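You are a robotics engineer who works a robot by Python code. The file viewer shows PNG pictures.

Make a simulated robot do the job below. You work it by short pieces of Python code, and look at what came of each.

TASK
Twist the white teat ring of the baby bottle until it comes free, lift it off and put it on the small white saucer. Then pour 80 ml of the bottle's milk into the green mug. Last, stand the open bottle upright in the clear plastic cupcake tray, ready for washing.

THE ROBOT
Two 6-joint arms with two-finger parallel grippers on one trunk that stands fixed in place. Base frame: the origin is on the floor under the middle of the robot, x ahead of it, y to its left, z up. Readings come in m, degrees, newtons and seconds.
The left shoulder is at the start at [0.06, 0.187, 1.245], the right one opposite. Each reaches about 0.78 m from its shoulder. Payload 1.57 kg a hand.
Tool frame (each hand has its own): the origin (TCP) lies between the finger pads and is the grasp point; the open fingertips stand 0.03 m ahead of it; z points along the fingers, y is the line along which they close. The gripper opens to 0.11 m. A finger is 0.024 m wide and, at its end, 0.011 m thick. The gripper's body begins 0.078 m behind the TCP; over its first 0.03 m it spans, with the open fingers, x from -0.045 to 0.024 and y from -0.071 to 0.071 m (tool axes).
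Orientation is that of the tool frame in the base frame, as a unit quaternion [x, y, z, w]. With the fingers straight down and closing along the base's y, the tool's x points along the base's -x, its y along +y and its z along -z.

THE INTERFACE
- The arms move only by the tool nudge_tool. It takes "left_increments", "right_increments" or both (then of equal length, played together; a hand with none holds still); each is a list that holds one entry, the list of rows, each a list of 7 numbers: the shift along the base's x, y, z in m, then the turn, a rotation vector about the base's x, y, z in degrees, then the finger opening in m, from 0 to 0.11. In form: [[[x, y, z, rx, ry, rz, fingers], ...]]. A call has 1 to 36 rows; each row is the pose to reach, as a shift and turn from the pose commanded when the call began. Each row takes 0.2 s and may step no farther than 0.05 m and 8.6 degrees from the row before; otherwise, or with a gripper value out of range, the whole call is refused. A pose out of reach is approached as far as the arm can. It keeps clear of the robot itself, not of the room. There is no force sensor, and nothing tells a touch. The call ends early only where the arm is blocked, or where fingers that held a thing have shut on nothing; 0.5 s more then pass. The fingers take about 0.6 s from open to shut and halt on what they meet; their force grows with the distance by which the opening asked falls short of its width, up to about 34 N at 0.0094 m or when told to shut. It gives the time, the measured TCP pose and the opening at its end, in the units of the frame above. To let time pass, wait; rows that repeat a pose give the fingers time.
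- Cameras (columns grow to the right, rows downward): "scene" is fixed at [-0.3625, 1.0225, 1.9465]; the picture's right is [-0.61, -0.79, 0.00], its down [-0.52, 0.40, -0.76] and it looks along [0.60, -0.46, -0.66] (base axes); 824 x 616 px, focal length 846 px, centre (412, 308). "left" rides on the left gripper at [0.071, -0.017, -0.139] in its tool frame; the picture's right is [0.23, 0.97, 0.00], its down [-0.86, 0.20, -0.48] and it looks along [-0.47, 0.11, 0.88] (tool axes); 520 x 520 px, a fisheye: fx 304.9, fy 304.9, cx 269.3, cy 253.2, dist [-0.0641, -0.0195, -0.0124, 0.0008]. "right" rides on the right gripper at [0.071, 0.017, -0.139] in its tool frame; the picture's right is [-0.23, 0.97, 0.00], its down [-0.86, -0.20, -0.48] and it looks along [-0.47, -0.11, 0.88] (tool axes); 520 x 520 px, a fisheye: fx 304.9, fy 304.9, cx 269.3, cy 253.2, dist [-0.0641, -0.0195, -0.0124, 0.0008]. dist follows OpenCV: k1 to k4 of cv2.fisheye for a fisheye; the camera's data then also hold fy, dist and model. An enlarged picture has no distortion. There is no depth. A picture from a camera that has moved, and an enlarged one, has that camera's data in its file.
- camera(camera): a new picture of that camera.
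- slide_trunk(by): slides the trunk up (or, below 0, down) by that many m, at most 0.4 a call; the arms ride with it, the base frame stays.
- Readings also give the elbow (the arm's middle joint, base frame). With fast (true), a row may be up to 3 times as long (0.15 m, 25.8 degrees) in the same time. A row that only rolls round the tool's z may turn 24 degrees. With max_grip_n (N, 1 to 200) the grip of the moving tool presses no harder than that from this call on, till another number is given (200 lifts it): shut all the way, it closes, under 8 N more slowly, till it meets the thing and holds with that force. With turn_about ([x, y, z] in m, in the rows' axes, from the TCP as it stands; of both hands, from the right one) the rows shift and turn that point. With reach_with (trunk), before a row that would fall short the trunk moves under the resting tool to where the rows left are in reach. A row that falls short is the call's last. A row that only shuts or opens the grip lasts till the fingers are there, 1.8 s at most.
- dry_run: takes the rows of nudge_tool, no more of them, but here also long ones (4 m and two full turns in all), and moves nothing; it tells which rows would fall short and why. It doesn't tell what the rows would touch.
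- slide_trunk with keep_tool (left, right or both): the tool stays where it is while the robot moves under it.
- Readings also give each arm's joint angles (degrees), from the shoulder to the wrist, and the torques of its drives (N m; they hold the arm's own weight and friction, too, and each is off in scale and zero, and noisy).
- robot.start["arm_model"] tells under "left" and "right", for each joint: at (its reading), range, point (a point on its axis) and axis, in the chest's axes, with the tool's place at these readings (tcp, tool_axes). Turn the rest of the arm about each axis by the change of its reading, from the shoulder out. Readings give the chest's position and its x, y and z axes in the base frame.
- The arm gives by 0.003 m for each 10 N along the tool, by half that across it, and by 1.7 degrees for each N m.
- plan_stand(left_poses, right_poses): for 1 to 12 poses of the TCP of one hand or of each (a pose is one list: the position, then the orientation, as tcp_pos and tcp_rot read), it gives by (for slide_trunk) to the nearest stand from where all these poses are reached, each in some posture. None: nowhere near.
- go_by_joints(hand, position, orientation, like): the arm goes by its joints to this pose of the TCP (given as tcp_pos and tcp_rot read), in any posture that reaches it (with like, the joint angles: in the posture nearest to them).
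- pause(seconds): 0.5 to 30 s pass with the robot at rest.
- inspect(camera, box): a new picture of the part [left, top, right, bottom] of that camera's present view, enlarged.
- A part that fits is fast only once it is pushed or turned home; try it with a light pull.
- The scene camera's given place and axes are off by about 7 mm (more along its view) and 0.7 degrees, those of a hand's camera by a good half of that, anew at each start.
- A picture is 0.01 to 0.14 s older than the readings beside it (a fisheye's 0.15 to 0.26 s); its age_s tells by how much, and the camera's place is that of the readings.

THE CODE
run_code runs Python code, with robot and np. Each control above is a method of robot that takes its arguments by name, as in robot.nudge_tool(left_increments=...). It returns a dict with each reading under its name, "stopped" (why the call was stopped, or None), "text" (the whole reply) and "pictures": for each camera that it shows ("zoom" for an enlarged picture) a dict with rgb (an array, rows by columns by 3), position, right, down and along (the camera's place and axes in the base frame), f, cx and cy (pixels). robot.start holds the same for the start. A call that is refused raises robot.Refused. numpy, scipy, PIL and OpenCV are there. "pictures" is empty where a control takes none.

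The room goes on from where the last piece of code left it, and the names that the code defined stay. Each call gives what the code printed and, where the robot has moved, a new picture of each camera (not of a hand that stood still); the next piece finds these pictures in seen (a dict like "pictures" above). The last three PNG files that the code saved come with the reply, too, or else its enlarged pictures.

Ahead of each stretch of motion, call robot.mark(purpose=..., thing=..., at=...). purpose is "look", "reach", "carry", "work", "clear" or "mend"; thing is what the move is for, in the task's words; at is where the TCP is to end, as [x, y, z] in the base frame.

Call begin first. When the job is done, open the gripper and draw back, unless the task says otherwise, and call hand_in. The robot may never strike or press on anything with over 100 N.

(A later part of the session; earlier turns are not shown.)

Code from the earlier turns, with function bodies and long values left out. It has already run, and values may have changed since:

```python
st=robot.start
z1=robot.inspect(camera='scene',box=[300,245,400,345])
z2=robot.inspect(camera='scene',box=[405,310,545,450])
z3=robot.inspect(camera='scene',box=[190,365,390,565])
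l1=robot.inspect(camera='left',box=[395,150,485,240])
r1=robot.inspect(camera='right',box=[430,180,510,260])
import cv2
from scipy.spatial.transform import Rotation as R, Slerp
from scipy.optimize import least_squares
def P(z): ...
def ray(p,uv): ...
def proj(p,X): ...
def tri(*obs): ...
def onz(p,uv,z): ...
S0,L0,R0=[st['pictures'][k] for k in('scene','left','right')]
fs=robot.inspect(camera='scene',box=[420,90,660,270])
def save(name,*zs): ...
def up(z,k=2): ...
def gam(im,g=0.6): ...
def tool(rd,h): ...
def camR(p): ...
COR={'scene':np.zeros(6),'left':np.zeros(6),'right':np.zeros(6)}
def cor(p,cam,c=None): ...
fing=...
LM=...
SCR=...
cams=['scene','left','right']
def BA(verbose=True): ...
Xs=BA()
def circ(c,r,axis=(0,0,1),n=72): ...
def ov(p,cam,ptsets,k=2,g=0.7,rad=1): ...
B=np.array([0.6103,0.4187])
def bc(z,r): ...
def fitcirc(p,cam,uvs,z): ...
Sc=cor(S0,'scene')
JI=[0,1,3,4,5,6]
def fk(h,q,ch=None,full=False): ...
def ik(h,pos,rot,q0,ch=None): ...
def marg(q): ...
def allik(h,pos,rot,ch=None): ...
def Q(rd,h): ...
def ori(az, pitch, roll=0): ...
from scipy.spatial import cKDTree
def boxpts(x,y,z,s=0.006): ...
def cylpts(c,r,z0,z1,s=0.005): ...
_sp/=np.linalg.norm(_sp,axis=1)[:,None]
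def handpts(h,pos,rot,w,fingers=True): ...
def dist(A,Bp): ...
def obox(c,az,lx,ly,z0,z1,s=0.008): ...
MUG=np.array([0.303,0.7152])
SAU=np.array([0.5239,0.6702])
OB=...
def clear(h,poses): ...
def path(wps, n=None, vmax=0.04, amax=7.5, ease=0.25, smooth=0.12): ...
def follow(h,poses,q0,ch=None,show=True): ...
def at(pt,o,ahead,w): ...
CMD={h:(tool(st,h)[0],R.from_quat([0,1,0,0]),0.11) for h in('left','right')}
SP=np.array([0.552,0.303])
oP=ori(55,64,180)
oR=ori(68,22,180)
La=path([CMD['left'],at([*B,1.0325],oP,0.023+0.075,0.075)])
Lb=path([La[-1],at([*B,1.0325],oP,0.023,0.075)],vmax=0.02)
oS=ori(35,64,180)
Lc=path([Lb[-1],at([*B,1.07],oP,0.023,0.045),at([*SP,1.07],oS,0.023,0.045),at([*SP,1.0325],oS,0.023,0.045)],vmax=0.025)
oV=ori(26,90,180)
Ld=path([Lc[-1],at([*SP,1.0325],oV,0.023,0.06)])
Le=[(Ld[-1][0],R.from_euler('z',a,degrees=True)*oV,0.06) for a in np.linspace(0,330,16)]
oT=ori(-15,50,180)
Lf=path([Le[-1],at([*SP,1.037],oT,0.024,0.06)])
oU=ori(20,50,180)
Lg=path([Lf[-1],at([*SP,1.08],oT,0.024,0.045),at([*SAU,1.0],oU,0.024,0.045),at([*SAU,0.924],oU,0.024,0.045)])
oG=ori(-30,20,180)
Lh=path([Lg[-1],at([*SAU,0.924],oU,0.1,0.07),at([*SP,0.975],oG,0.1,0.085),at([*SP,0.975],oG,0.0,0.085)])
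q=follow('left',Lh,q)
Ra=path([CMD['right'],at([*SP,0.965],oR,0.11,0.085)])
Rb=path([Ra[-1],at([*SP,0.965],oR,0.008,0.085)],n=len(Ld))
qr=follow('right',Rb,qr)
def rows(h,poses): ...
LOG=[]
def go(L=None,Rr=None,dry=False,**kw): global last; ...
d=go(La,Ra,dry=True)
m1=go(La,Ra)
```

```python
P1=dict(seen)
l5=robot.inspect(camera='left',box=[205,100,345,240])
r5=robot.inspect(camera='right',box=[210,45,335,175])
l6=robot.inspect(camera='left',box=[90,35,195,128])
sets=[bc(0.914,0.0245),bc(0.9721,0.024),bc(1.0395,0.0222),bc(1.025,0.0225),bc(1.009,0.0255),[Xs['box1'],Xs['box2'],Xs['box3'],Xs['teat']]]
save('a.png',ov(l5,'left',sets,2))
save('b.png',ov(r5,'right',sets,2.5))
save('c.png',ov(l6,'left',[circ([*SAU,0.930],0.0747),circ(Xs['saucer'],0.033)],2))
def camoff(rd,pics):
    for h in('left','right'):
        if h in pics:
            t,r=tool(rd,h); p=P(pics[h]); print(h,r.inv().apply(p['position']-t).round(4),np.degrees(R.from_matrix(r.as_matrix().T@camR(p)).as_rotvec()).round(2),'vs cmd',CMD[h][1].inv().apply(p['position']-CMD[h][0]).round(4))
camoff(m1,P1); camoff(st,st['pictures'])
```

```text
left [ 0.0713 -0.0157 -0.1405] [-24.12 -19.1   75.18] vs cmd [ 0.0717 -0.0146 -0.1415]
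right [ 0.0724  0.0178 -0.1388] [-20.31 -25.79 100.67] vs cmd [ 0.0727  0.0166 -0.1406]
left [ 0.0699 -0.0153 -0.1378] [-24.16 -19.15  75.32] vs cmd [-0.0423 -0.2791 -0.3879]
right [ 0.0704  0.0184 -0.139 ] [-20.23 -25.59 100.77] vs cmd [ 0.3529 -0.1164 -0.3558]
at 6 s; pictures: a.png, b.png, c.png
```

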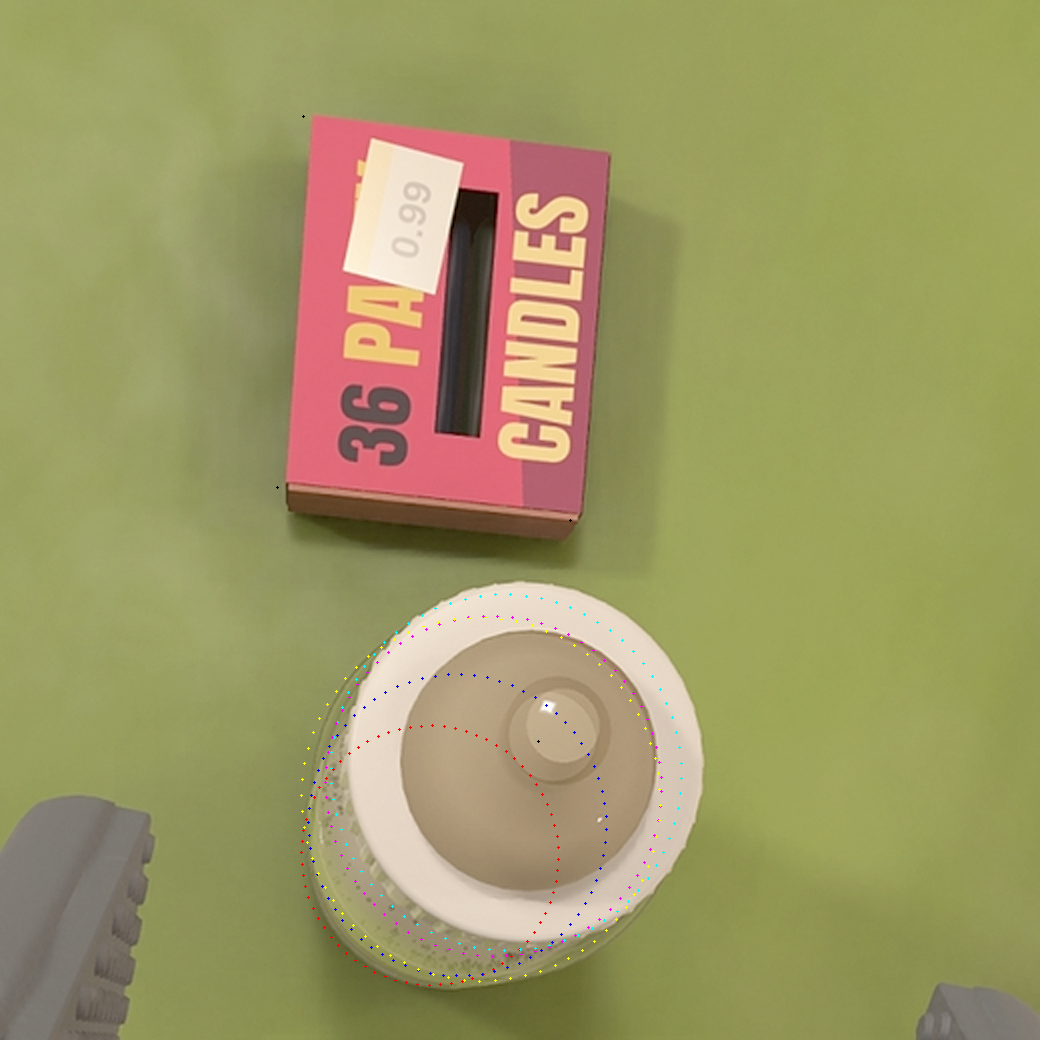

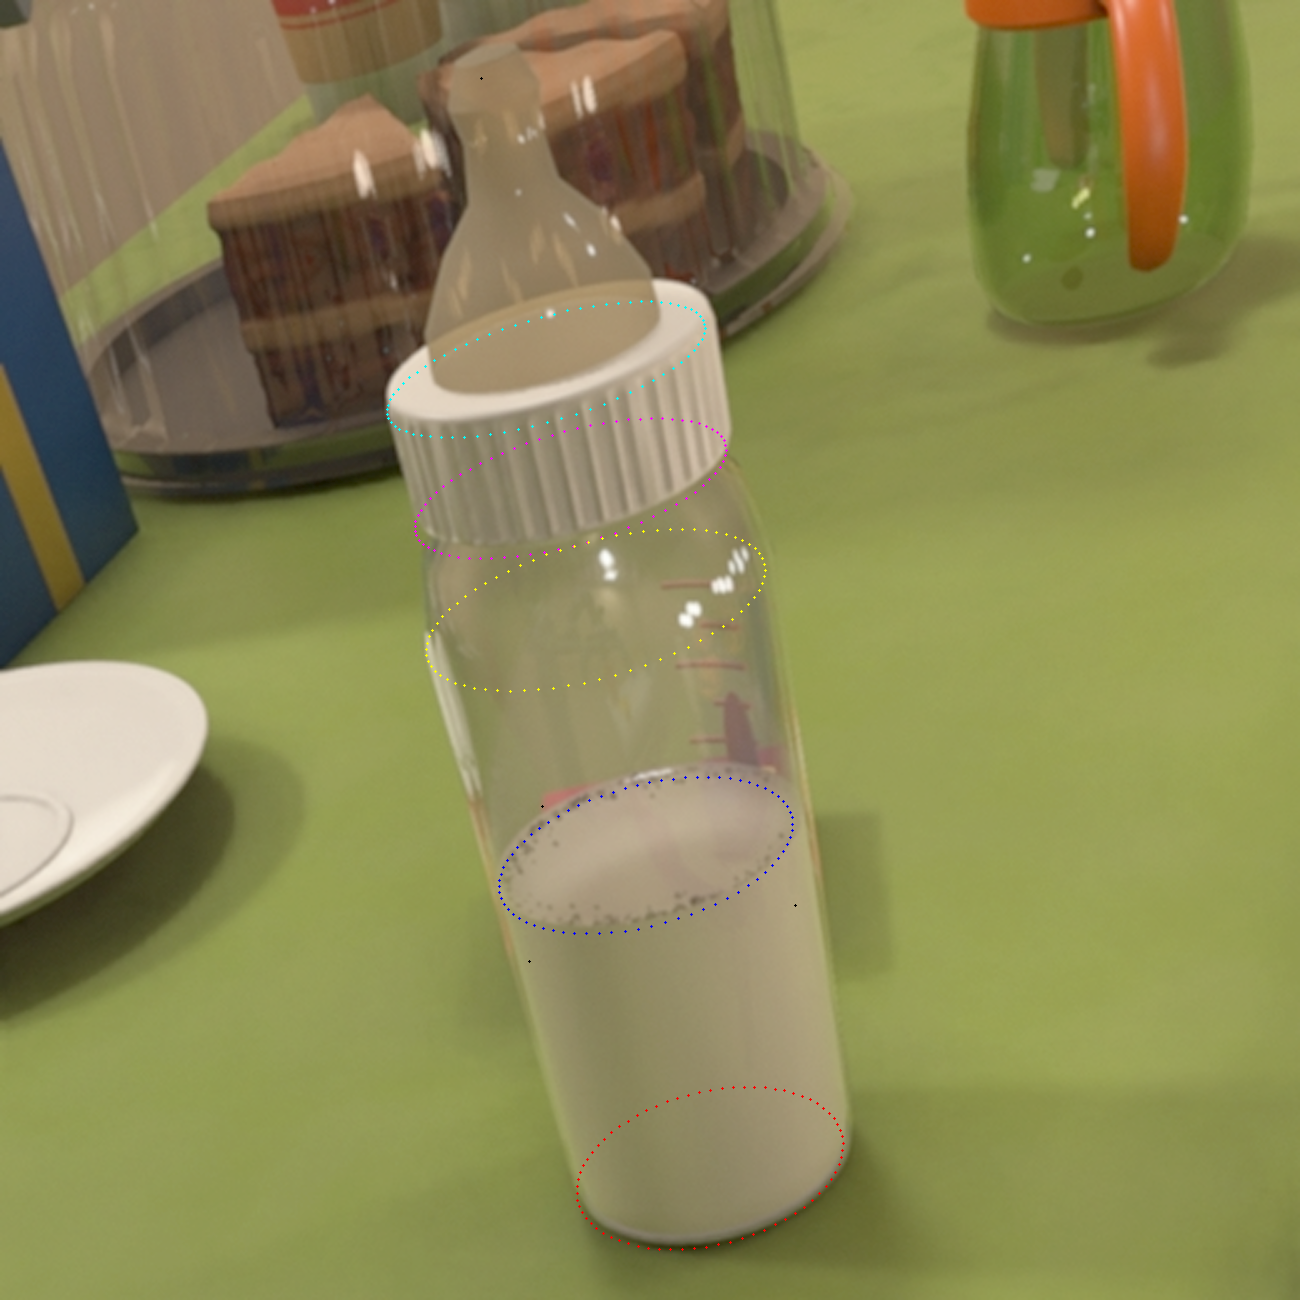

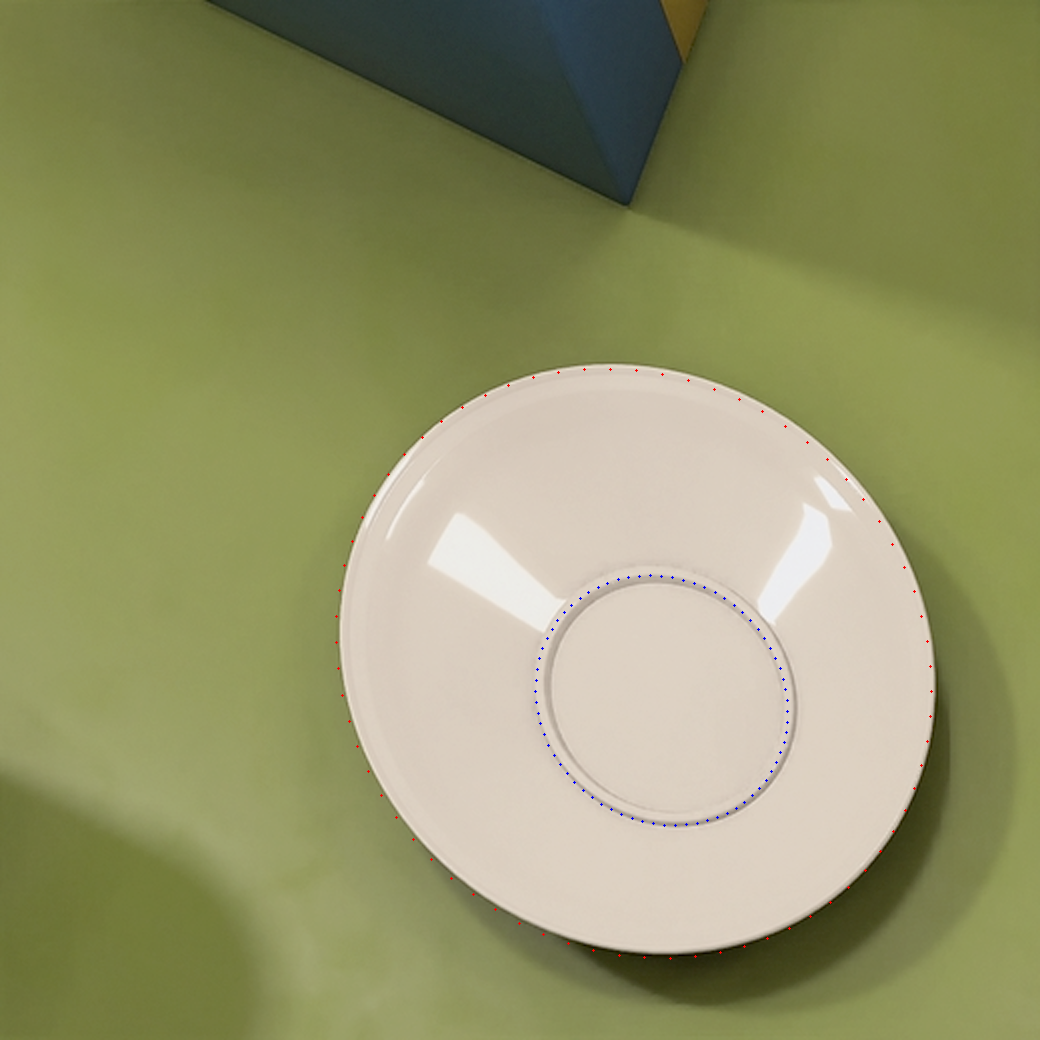

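```python
NOM={'left':(np.array([0.071,-0.0167,-0.139]),R.from_rotvec([-24.14,-19.12,75.25],degrees=True)),'right':(np.array([0.071,0.0168,-0.139]),R.from_rotvec([-20.27,-25.69,100.72],degrees=True))}
def station(rd,h,pic):
    t,r=tool(rd,h); p=P(pic); r2=R.from_matrix(camR(p))*NOM[h][1].inv(); t2=p['position']-r2.apply(NOM[h][0])
    return ((t+t2)/2,R.concatenate([r,r2]).mean())
STN={'L0':station(st,'left',L0),'R0':station(st,'right',R0),'L1':station(m1,'left',l5),'R1':station(m1,'right',r5)}
def hc(p,h,pose,c=None):
    c=COR[h] if c is None else c
    p=dict(P(p)); M=(pose[1]*NOM[h][1]).as_matrix(); p['position']=pose[0]+pose[1].apply(NOM[h][0])+M@c[:3]
    M=M@R.from_rotvec(c[3:]).as_matrix(); p['right'],p['down'],p['along']=M[:,0],M[:,1],M[:,2]; return p
mp={'scene':'S','left':'L0','right':'R0'}
LM2={n:[(mp[c],p,uv) for c,p,uv in v] for n,v in LM.items()}
LM2['teat']=[('S',z1,(397,82)),('R0',r1,(308,361)),('L1',l5,(562/2,726/2)),('R1',r5,(487/2.5,53/2.5))]
LM2['ring']+=[('L1',l5,(526.5/2,761/2)),('R1',r5,(548/2.5,349/2.5))]
LM2['milk']+=[('R1',r5,(651/2.5,845/2.5))]
LM2['box1']+=[('L1',l5,(286/2,483/2))];LM2['box2']+=[('L1',l5,(581/2,514/2))];LM2['box3']+=[('L1',l5,(313/2,115/2)),('R1',r5,(545/2.5,795/2.5))]
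LM2['saucer']+=[('L1',l6,(667/2,697/2))]
FING2=[(mp[cam],mp[h],p,uv,X) for cam,h,p,uv,X in fing]
SCR2=[('S','L0',fs,SCR[0][3]),('L0','L0',L0,SCR[1][3]),('R0','R0',R0,SCR[2][3])]
def BA2():
    global STF
    names=list(LM2); sn=list(STN); ns=len(sn)
    def cam0(k,p): return cor(p,'scene') if k=='S' else hc(p,'left' if k[0]=='L' else 'right',STN[k])
    x0=np.concatenate([COR[k] for k in cams]+[[0.0235,0.0456,0.025,-0.0867],np.zeros(6*ns)]+[tri(*[(cam0(k,p),uv) for k,p,uv in LM2[n]])[0] for n in names])
    cache={}
    def local(p,uv):
        key=(id(p),tuple(uv))
        if key not in cache:
            q=dict(P(p)); q['right'],q['down'],q['along']=np.eye(3); cache[key]=(ray(q,uv)[1],q['f'])
        return cache[key]
    def unpack(x):
        c={k:x[6*i:6*i+6] for i,k in enumerate(cams)}; dx=x[22:22+6*ns].reshape(-1,6)
        S={k:(STN[k][0]+dx[i,:3],R.from_rotvec(dx[i,3:])*STN[k][1]) for i,k in enumerate(sn)}
        return c,dx,S,dict(zip(names,x[22+6*ns:].reshape(-1,3)))
    def res(x):
        c,dx,S,X_=unpack(x); C={}
        for k in ['S']+sn:
            h='left' if k[0]=='L' else 'right'
            pc=cor(S0,'scene',c['scene']) if k=='S' else hc(L0,h,S[k],c[h]); C[k]=(pc['position'],np.stack([pc['right'],pc['down'],pc['along']],1))
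        def ar(k,p,uv,X,sm):
            d,f=local(p,uv); v=X-C[k][0]; d=C[k][1]@d; L=v@d; return (v-d*L)/np.hypot(sm,L/f)
        r=[c['scene']/np.array([.005,.005,.01,.008,.008,.008])]+[c[k]/np.array([.003,.003,.005,.005,.005,.005]) for k in('left','right')]
        r.append((dx/np.array([.0006]*3+[.0015]*3)).ravel())
        for k,s_,p,uv,X in FING2: r.append(ar(k,p,uv,S[s_][0]+S[s_][1].apply(X),0.0003))
        s=x[18:22]
        for k,s_,p,uvs in SCR2:
            for uv,y in zip(uvs,(-s[1],-s[2],s[2],s[1])): r.append(ar(k,p,uv,S[s_][0]+S[s_][1].apply([s[0],y,s[3]]),0.0002))
        for n in names:
            for k,p,uv in LM2[n]: r.append(ar(k,p,uv,X_[n],0.002 if n=='corner' else 0.0004))
        for pre in('ct','cb'):
            zz=np.array([X_[pre+str(i)][2] for i in range(6)]); r.append((zz-zz.mean())/0.0003)
        r.append((X_['ring'][:2]-X_['milk'][:2])/0.0003); r.append((X_['ring'][:2]-X_['teat'][:2])/0.0003)
        return np.concatenate(r)
    s=least_squares(res,x0,loss='soft_l1',x_scale=0.01,max_nfev=25)
    c,dx,STF,X_=unpack(s.x)
    for k in cams: COR[k]=c[k]; print(k,(COR[k][:3]*1000).round(1),np.degrees(COR[k][3:]).round(2))
    print('cost',s.cost,len(s.fun),np.abs(s.fun).max()); print(dict(zip(sn,(dx[:,:3]*1000).round(1))))
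    for n in names: print(n,X_[n].round(4))
    return X_
Xs=BA2()
print('true-cmd',(STF['L1'][0]-CMD['left'][0]).round(4),(STF['R1'][0]-CMD['right'][0]).round(4))
```

```text
scene [-1.3 -0.8 12.8] [ 0.15 -0.06 -0.5 ]
left [-4.4 -5.5 -4.2] [ 0.04 -0.13  0.13]
right [-1.8 -0.6 -2.9] [-0.25 -0.41  0.01]
cost 27.571775359182762 301 3.8400137930330467
{'L0': array([ 0.2, -0. , -0. ]), 'R0': array([ 0.2, -0.2,  0.3]), 'L1': array([-0.4,  0.2,  0.1]), 'R1': array([-0.2,  0. , -0.4])}
teat [0.6123 0.4185 1.071 ]
ring [0.6124 0.4185 1.039 ]
milk [0.6124 0.4183 0.9712]
box1 [0.6115 0.4893 0.9256]
box2 [0.6585 0.4637 0.9267]
box3 [0.6417 0.5467 0.9262]
mug [0.304  0.7156 1.004 ]
saucer [0.5257 0.6701 0.916 ]
corner [0.0707 0.5484 0.9064]
ct0 [0.4476 0.3184 0.9328]
ct1 [0.3904 0.3666 0.9328]
ct2 [0.3344 0.4144 0.9327]
ct3 [0.4001 0.2629 0.9328]
ct4 [0.3436 0.3108 0.9328]
ct5 [0.2873 0.3589 0.9328]
cb0 [0.4467 0.3189 0.9109]
cb1 [0.3908 0.3668 0.9109]
cb2 [0.3344 0.4147 0.9108]
cb3 [0.3997 0.2631 0.9109]
cb4 [0.3436 0.3113 0.9109]
cb5 [0.2874 0.3591 0.9108]
true-cmd [ 0.0007 -0.0013  0.0019] [-0.0007 -0.001   0.0012]
at 6 s; pictures: none, as the robot has not moved
```

```python
B=Xs['ring'][:2].copy(); MUG=np.array([0.3046,0.7156]); SAU=Xs['saucer'][:2].copy()
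def shift(h,d): CMD[h]=(CMD[h][0]+np.array(d),CMD[h][1],CMD[h][2])
shift('left',[0.0007,-0.0010,0.0015]); shift('right',[-0.0006,-0.0008,0.001])
def corner(pt,o,w,back=0.004):
    zt=o.apply([0,0,1]); hd=np.array([zt[0],zt[1],0]); hd/=np.linalg.norm(hd)
    return (np.array(pt)-back*hd-o.apply([-0.012,0,0.03]),o,w)
G1=corner([*B,1.0258],oP,0.066)
Lb=path([CMD['left'],G1],vmax=0.02)+[(G1[0],G1[1],0.0)]
robot.mark(purpose='reach',thing='white teat ring of the baby bottle',at=[float(x) for x in G1[0]])
m2=go(Lb)
r6=robot.inspect(camera='right',box=[210,30,335,175])
l7=robot.inspect(camera='left',box=[190,150,370,330])
save('a.png',gam(up(r6,1.6),.7),gam(up(l7,1.6),.7))
```

```text
t 9.0 stopped None chest [0.0028, 0.001, 1.2451]
left [0.6087 0.4142 1.0584] err mm [-0.   0.9  0.4] deg [-0.15  0.13 -0.13] w 0.0435 q [  15.9   60.    56.1  -22.7   45.6 -127.6] tq [ -0.31 -14.65  -4.7   -0.33  -0.21  -0.03]
at 9 s; pictures: scene, left, a.png
```

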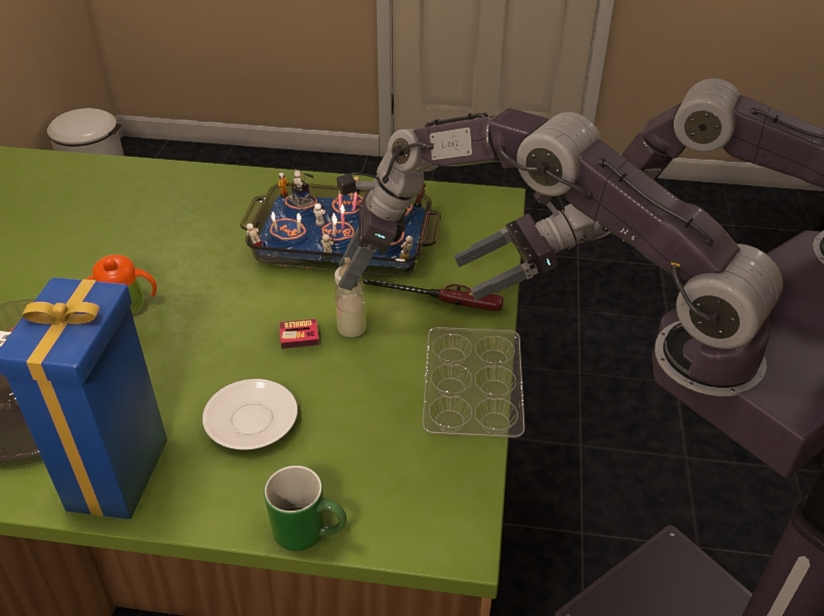

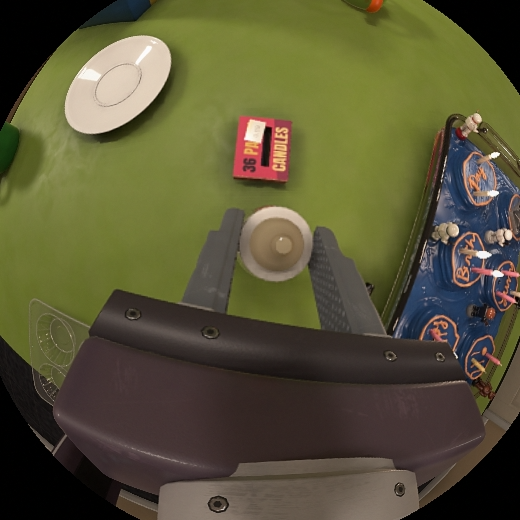

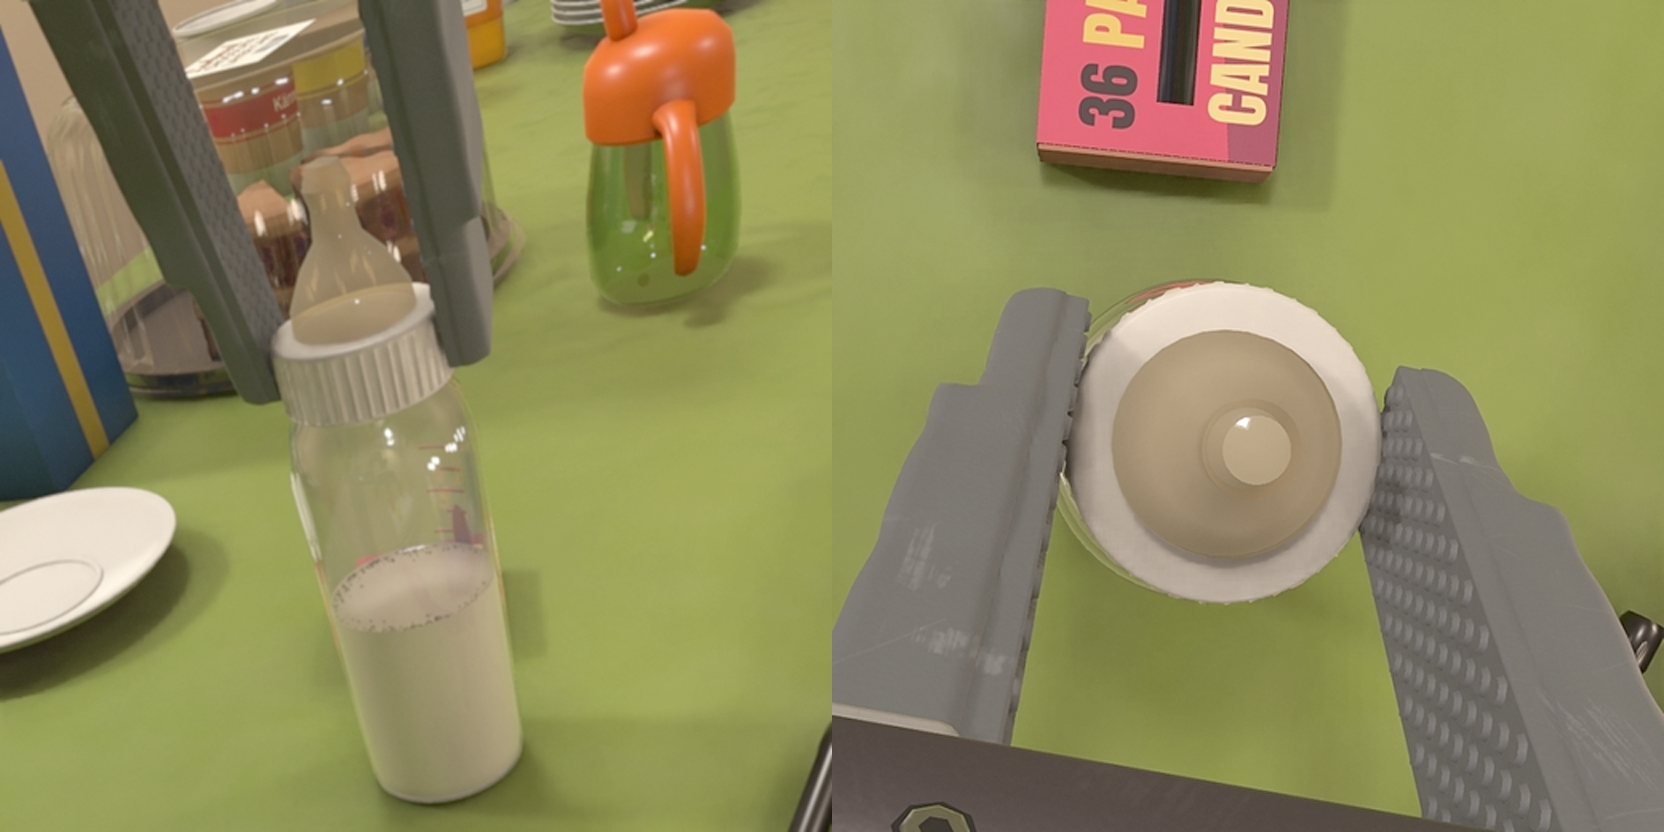

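```python
SP=np.array([0.554,0.304])
Lc=path([CMD['left'],corner([*B,1.0258+0.035],oP,0),corner([*SP,1.0258+0.035],oS,0),(*corner([*SP,1.0258],oS,0),1.6)],vmax=0.025,ease=0.3)
follow('left',Lc,Q(m2,'left'))
robot.mark(purpose='carry',thing='baby bottle',at=[float(x) for x in Lc[-1][0]])
m3=go(Lc)
r7=robot.inspect(camera='right',box=[165,40,365,260])
l8=robot.inspect(camera='left',box=[190,150,370,330])
STN['L2']=station(m2,'left',l7); STN['L3']=station(m3,'left',l8); STN['R3']=station(m3,'right',r7)
def ov2(pc,ptsets,k=2,g=0.7,rad=1):
    im=gam(up(pc,k),g).copy()
    cols=[(255,0,0),(0,0,255),(0,255,255),(255,0,255),(255,255,0),(0,0,0)]
    for i,pts in enumerate(ptsets):
        for u,v in proj(pc,pts):
            if abs(u)<5000 and abs(v)<5000: cv2.circle(im,(int(round(u*k)),int(round(v*k))),rad,cols[i%6],-1)
    return im
def sc(z,r,c=None): 
    c=SP if c is None else c
    return circ([c[0],c[1],z],r)
sets=[sc(0.914,0.0245),sc(0.9712,0.024),sc(1.039,0.0222),sc(1.024,0.0225),sc(1.009,0.0255)]
save('a.png',ov2(hc(r7,'right',STN['R3']),sets,2.5)); save('b.png',ov2(hc(l8,'left',STN['L3']),sets,2))
print(STN['L3'][0]-CMD['left'][0],STN['R3'][0]-CMD['right'][0])
```

```text
left n 13 end [   7.   41.   97.  -33.   22. -124.] margin 41.6 maxstep [2. 5. 9. 2. 5. 2.] min|q6| 22.0 minq4 54.0 err 0.0
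t 11.0 stopped stopped in row 8 (left hand): the held thing left the tool; the commanded pose is now the measured one chest [0.0022, 0.0006, 1.2451]
left [0.5611 0.3266 1.0938] err mm [12.3 26.3 35.8] deg [ 0.13 -0.23  4.24] w 0.0 q [   9.4   39.1   90.4  -26.4   30.  -129.4] tq [ -0.72 -12.3   -4.9   -0.17  -0.39  -0.02]
time: 11.0
left_tcp_pos: [0.5611, 0.3266, 1.0938]
left_tcp_rot: [0.917, 0.327, 0.214, -0.076]
left_width: 0.0
left_joint angles: [9.4, 39.1, 0.0, 90.4, -26.4, 30.0, -129.4]
left_joint torques: [-0.72, -12.3, -0.77, -4.9, -0.17, -0.39, -0.02]
left_elbow: [0.2633, 0.2201, 1.4459]
right_tcp_pos: [0.5127, 0.207, 1.0075]
right_tcp_rot: [0.686, 0.464, 0.465, -0.312]
right_width: 0.0851
right_joint angles: [-26.6, 69.2, 0.0, 86.9, 128.4, 51.4, 19.7]
right_joint torques: [0.26, -14.77, 0.51, -3.77, 0.29, 1.2, -0.06]
right_elbow: [0.3086, -0.0639, 1.3185]
left joints allow a turn about the tool's z of: [40.0, -300.0]
trunk travel left (down, up): [-0.773, 0.217]
chest position: [0.0022, 0.0006, 1.2451]
chest axes: [[1.0, 0.0, -0.0017], [0.0, 1.0, -0.0007], [0.0017, 0.0007, 1.0]]
stopped in row 8 (left hand): the held thing left the tool; the commanded pose is now the measured one
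[0.01248852 0.0249633  0.03457903] [ 3.31012769e-05 -6.01368584e-04  8.16108056e-04]
at 11 s; pictures: scene, left, a.png, b.png
```

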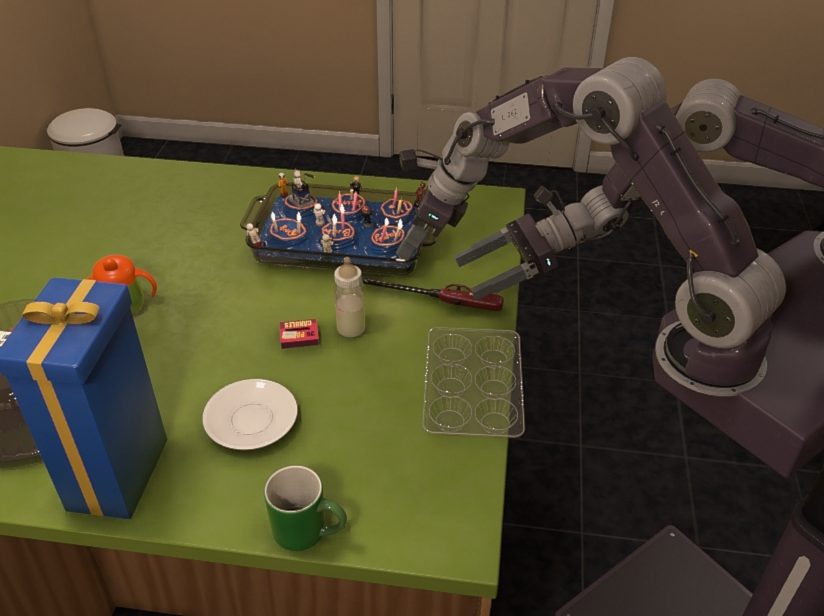

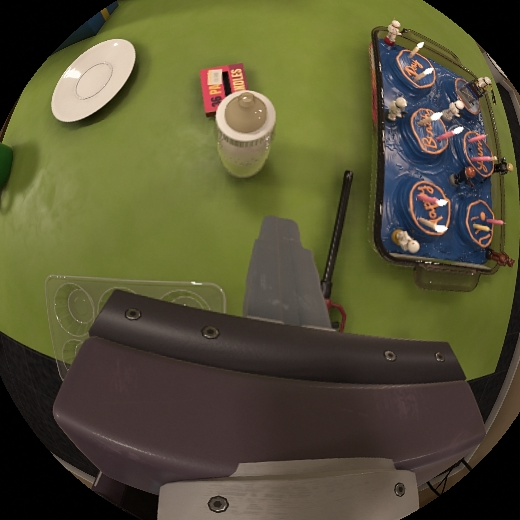

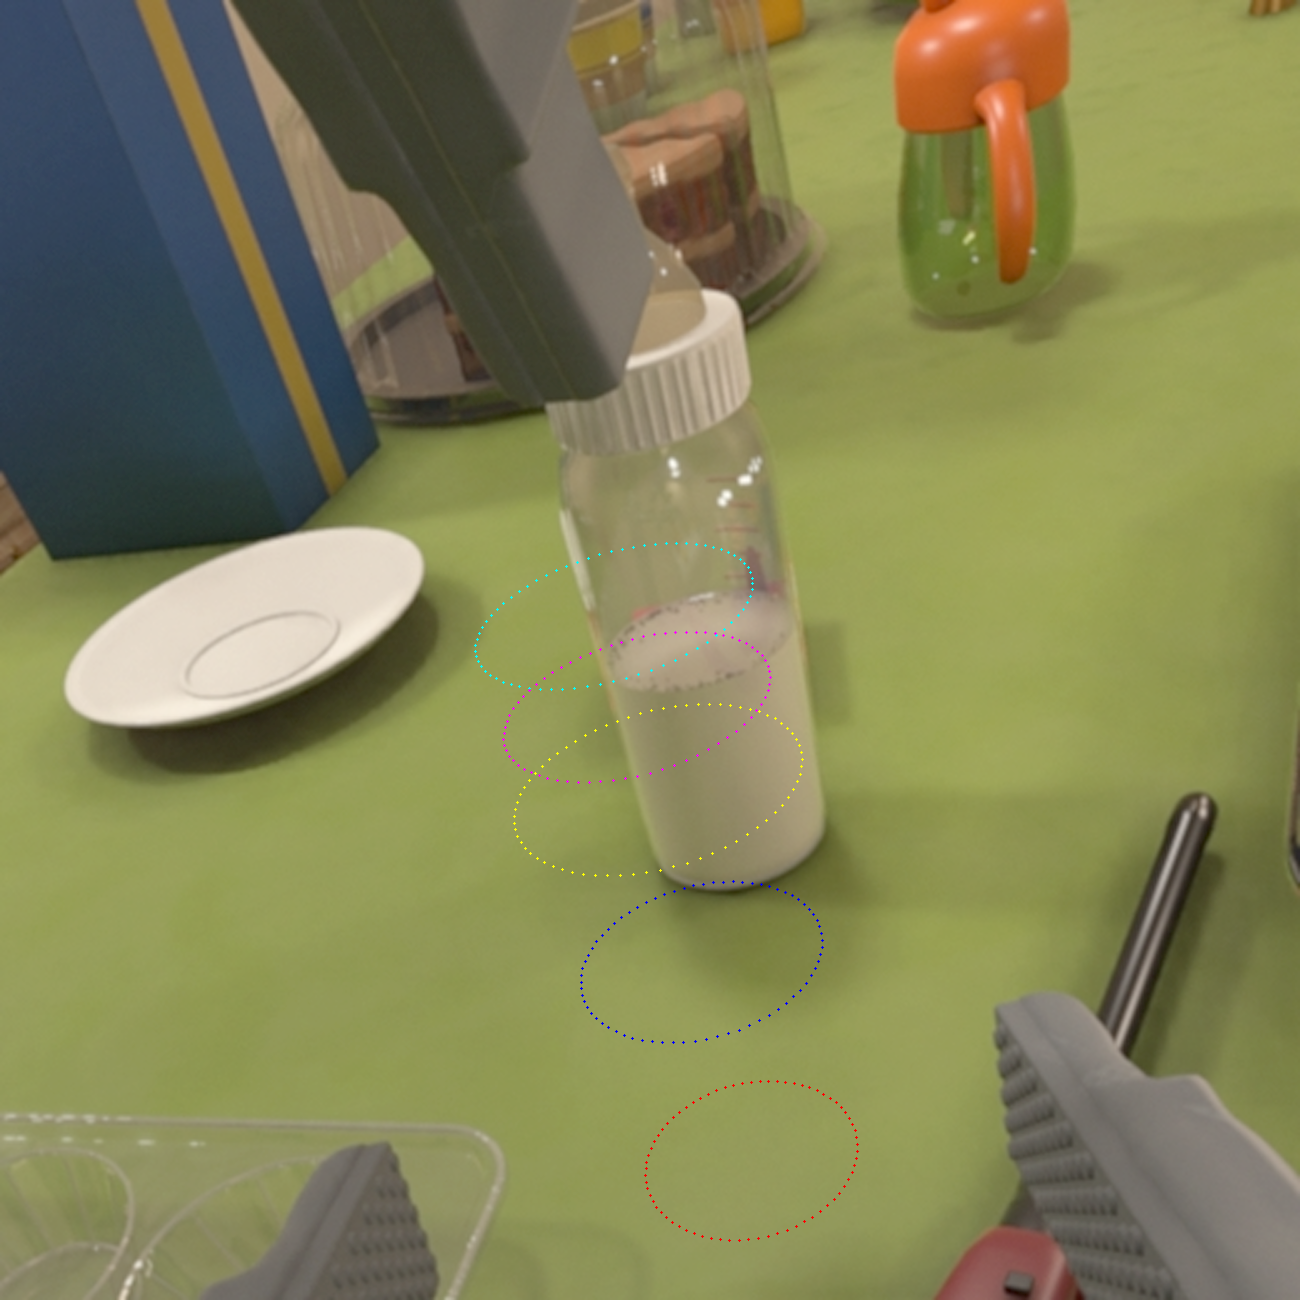

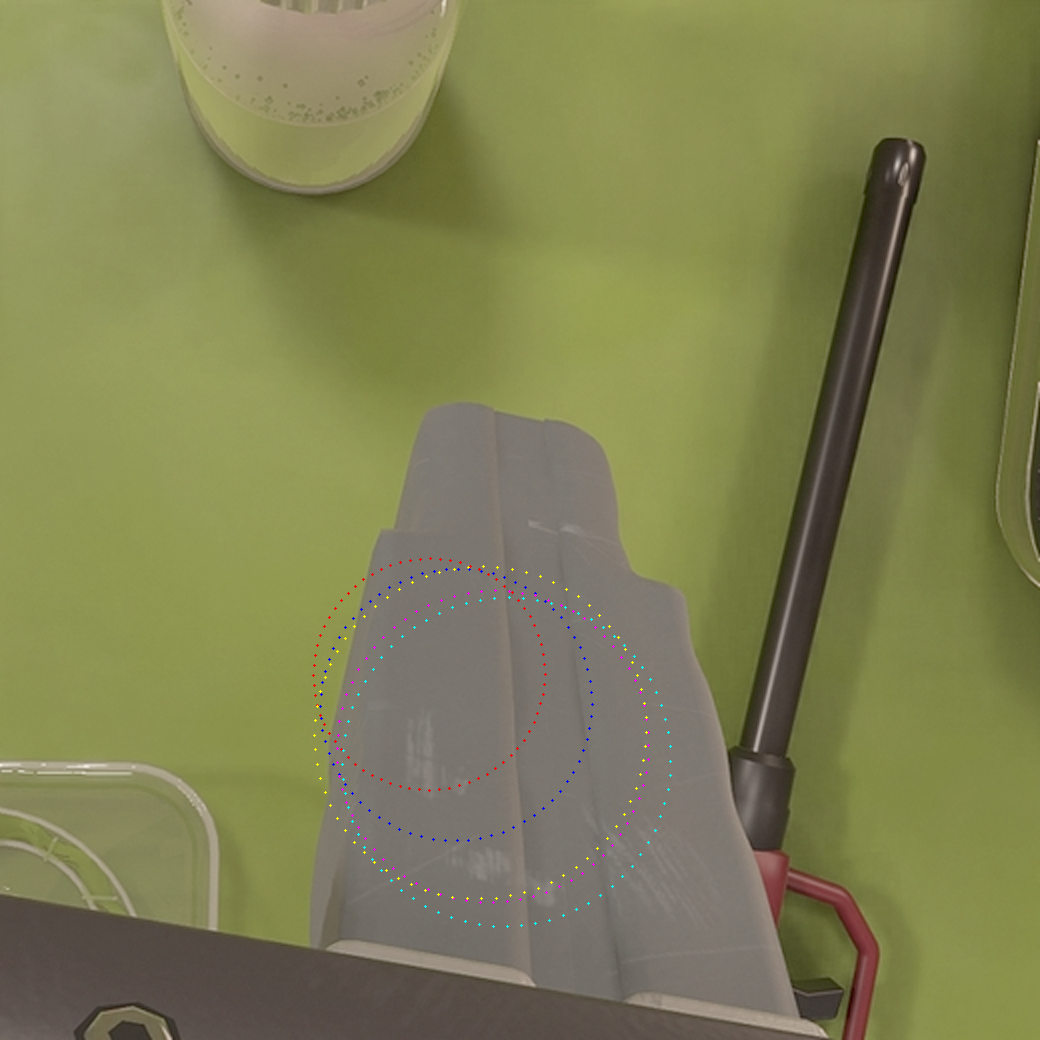

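```python
t,r=tool(m3,'left'); CMD['left']=(STN['L3'][0],STN['L3'][1],0.0)
z4=robot.inspect(camera='scene',box=[300,245,400,345])
r8=robot.inspect(camera='right',box=[210,45,335,175])
l9=robot.inspect(camera='left',box=[195,80,300,185])
def bc(z,r): return circ([B[0],B[1],z],r)
sets=[bc(0.914,0.0245),bc(0.9712,0.024),bc(1.039,0.0222),bc(1.024,0.0225),bc(1.009,0.0255)]
save('a.png',ov2(hc(r5,'right',STF['R1']),sets,1.6),ov2(hc(r8,'right',STF['R1']),sets,1.6))
save('b.png',ov2(hc(l7,'left',STN['L2']),sets,1.6),ov2(hc(l9,'left',STN['L3']),sets,1.6))
fp=[STN['L2'][0]+STN['L2'][1].apply([[x,s*0.02175,0.03] for x in np.linspace(-.012,.012,7)]) for s in(1,-1)]
save('c.png',ov2(hc(r6,'right',STF['R1']),fp+sets,3))
print(tri((cor(z1,'scene'),(402,176)),(hc(r5,'right',STF['R1']),(548/2.5,349/2.5))))
a=cv2.cvtColor(P(z1)['rgb'],cv2.COLOR_RGB2GRAY).astype(np.float32);b=cv2.cvtColor(P(z4)['rgb'],cv2.COLOR_RGB2GRAY).astype(np.float32)
m=cv2.matchTemplate(b[100:300,290:520],a[130:270,320:490],cv2.TM_CCOEFF_NORMED); print(np.array(cv2.minMaxLoc(m)[3])-30)
print(m2['text'])
```

```text
(array([0.6122, 0.4187, 1.0391]), [0.0005, 0.0005])
[-4  0]
time: 9.0
left_tcp_pos: [0.6087, 0.4142, 1.0584]
left_tcp_rot: [0.865, 0.449, 0.198, -0.103]
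left_width: 0.0435
left_joint angles: [15.9, 60.0, 0.0, 56.1, -22.7, 45.6, -127.6]
left_joint torques: [-0.31, -14.65, -0.76, -4.7, -0.33, -0.21, -0.03]
left_elbow: [0.3137, 0.2608, 1.3615]
right_tcp_pos: [0.5129, 0.2071, 1.0074]
right_tcp_rot: [0.686, 0.464, 0.465, -0.312]
right_width: 0.0851
right_joint angles: [-26.6, 69.1, 0.0, 87.1, 128.5, 51.5, 19.6]
right_joint torques: [0.26, -14.96, 0.55, -3.81, 0.29, 1.23, -0.08]
right_elbow: [0.3086, -0.0639, 1.3185]
left joints allow a turn about the tool's z of: [40.0, -300.0]
trunk travel left (down, up): [-0.773, 0.217]
chest position: [0.0028, 0.001, 1.2451]
chest axes: [[1.0, 0.0, -0.0021], [0.0, 1.0, -0.001], [0.0021, 0.001, 1.0]]
at 11 s; pictures: a.png, b.png, c.png
```

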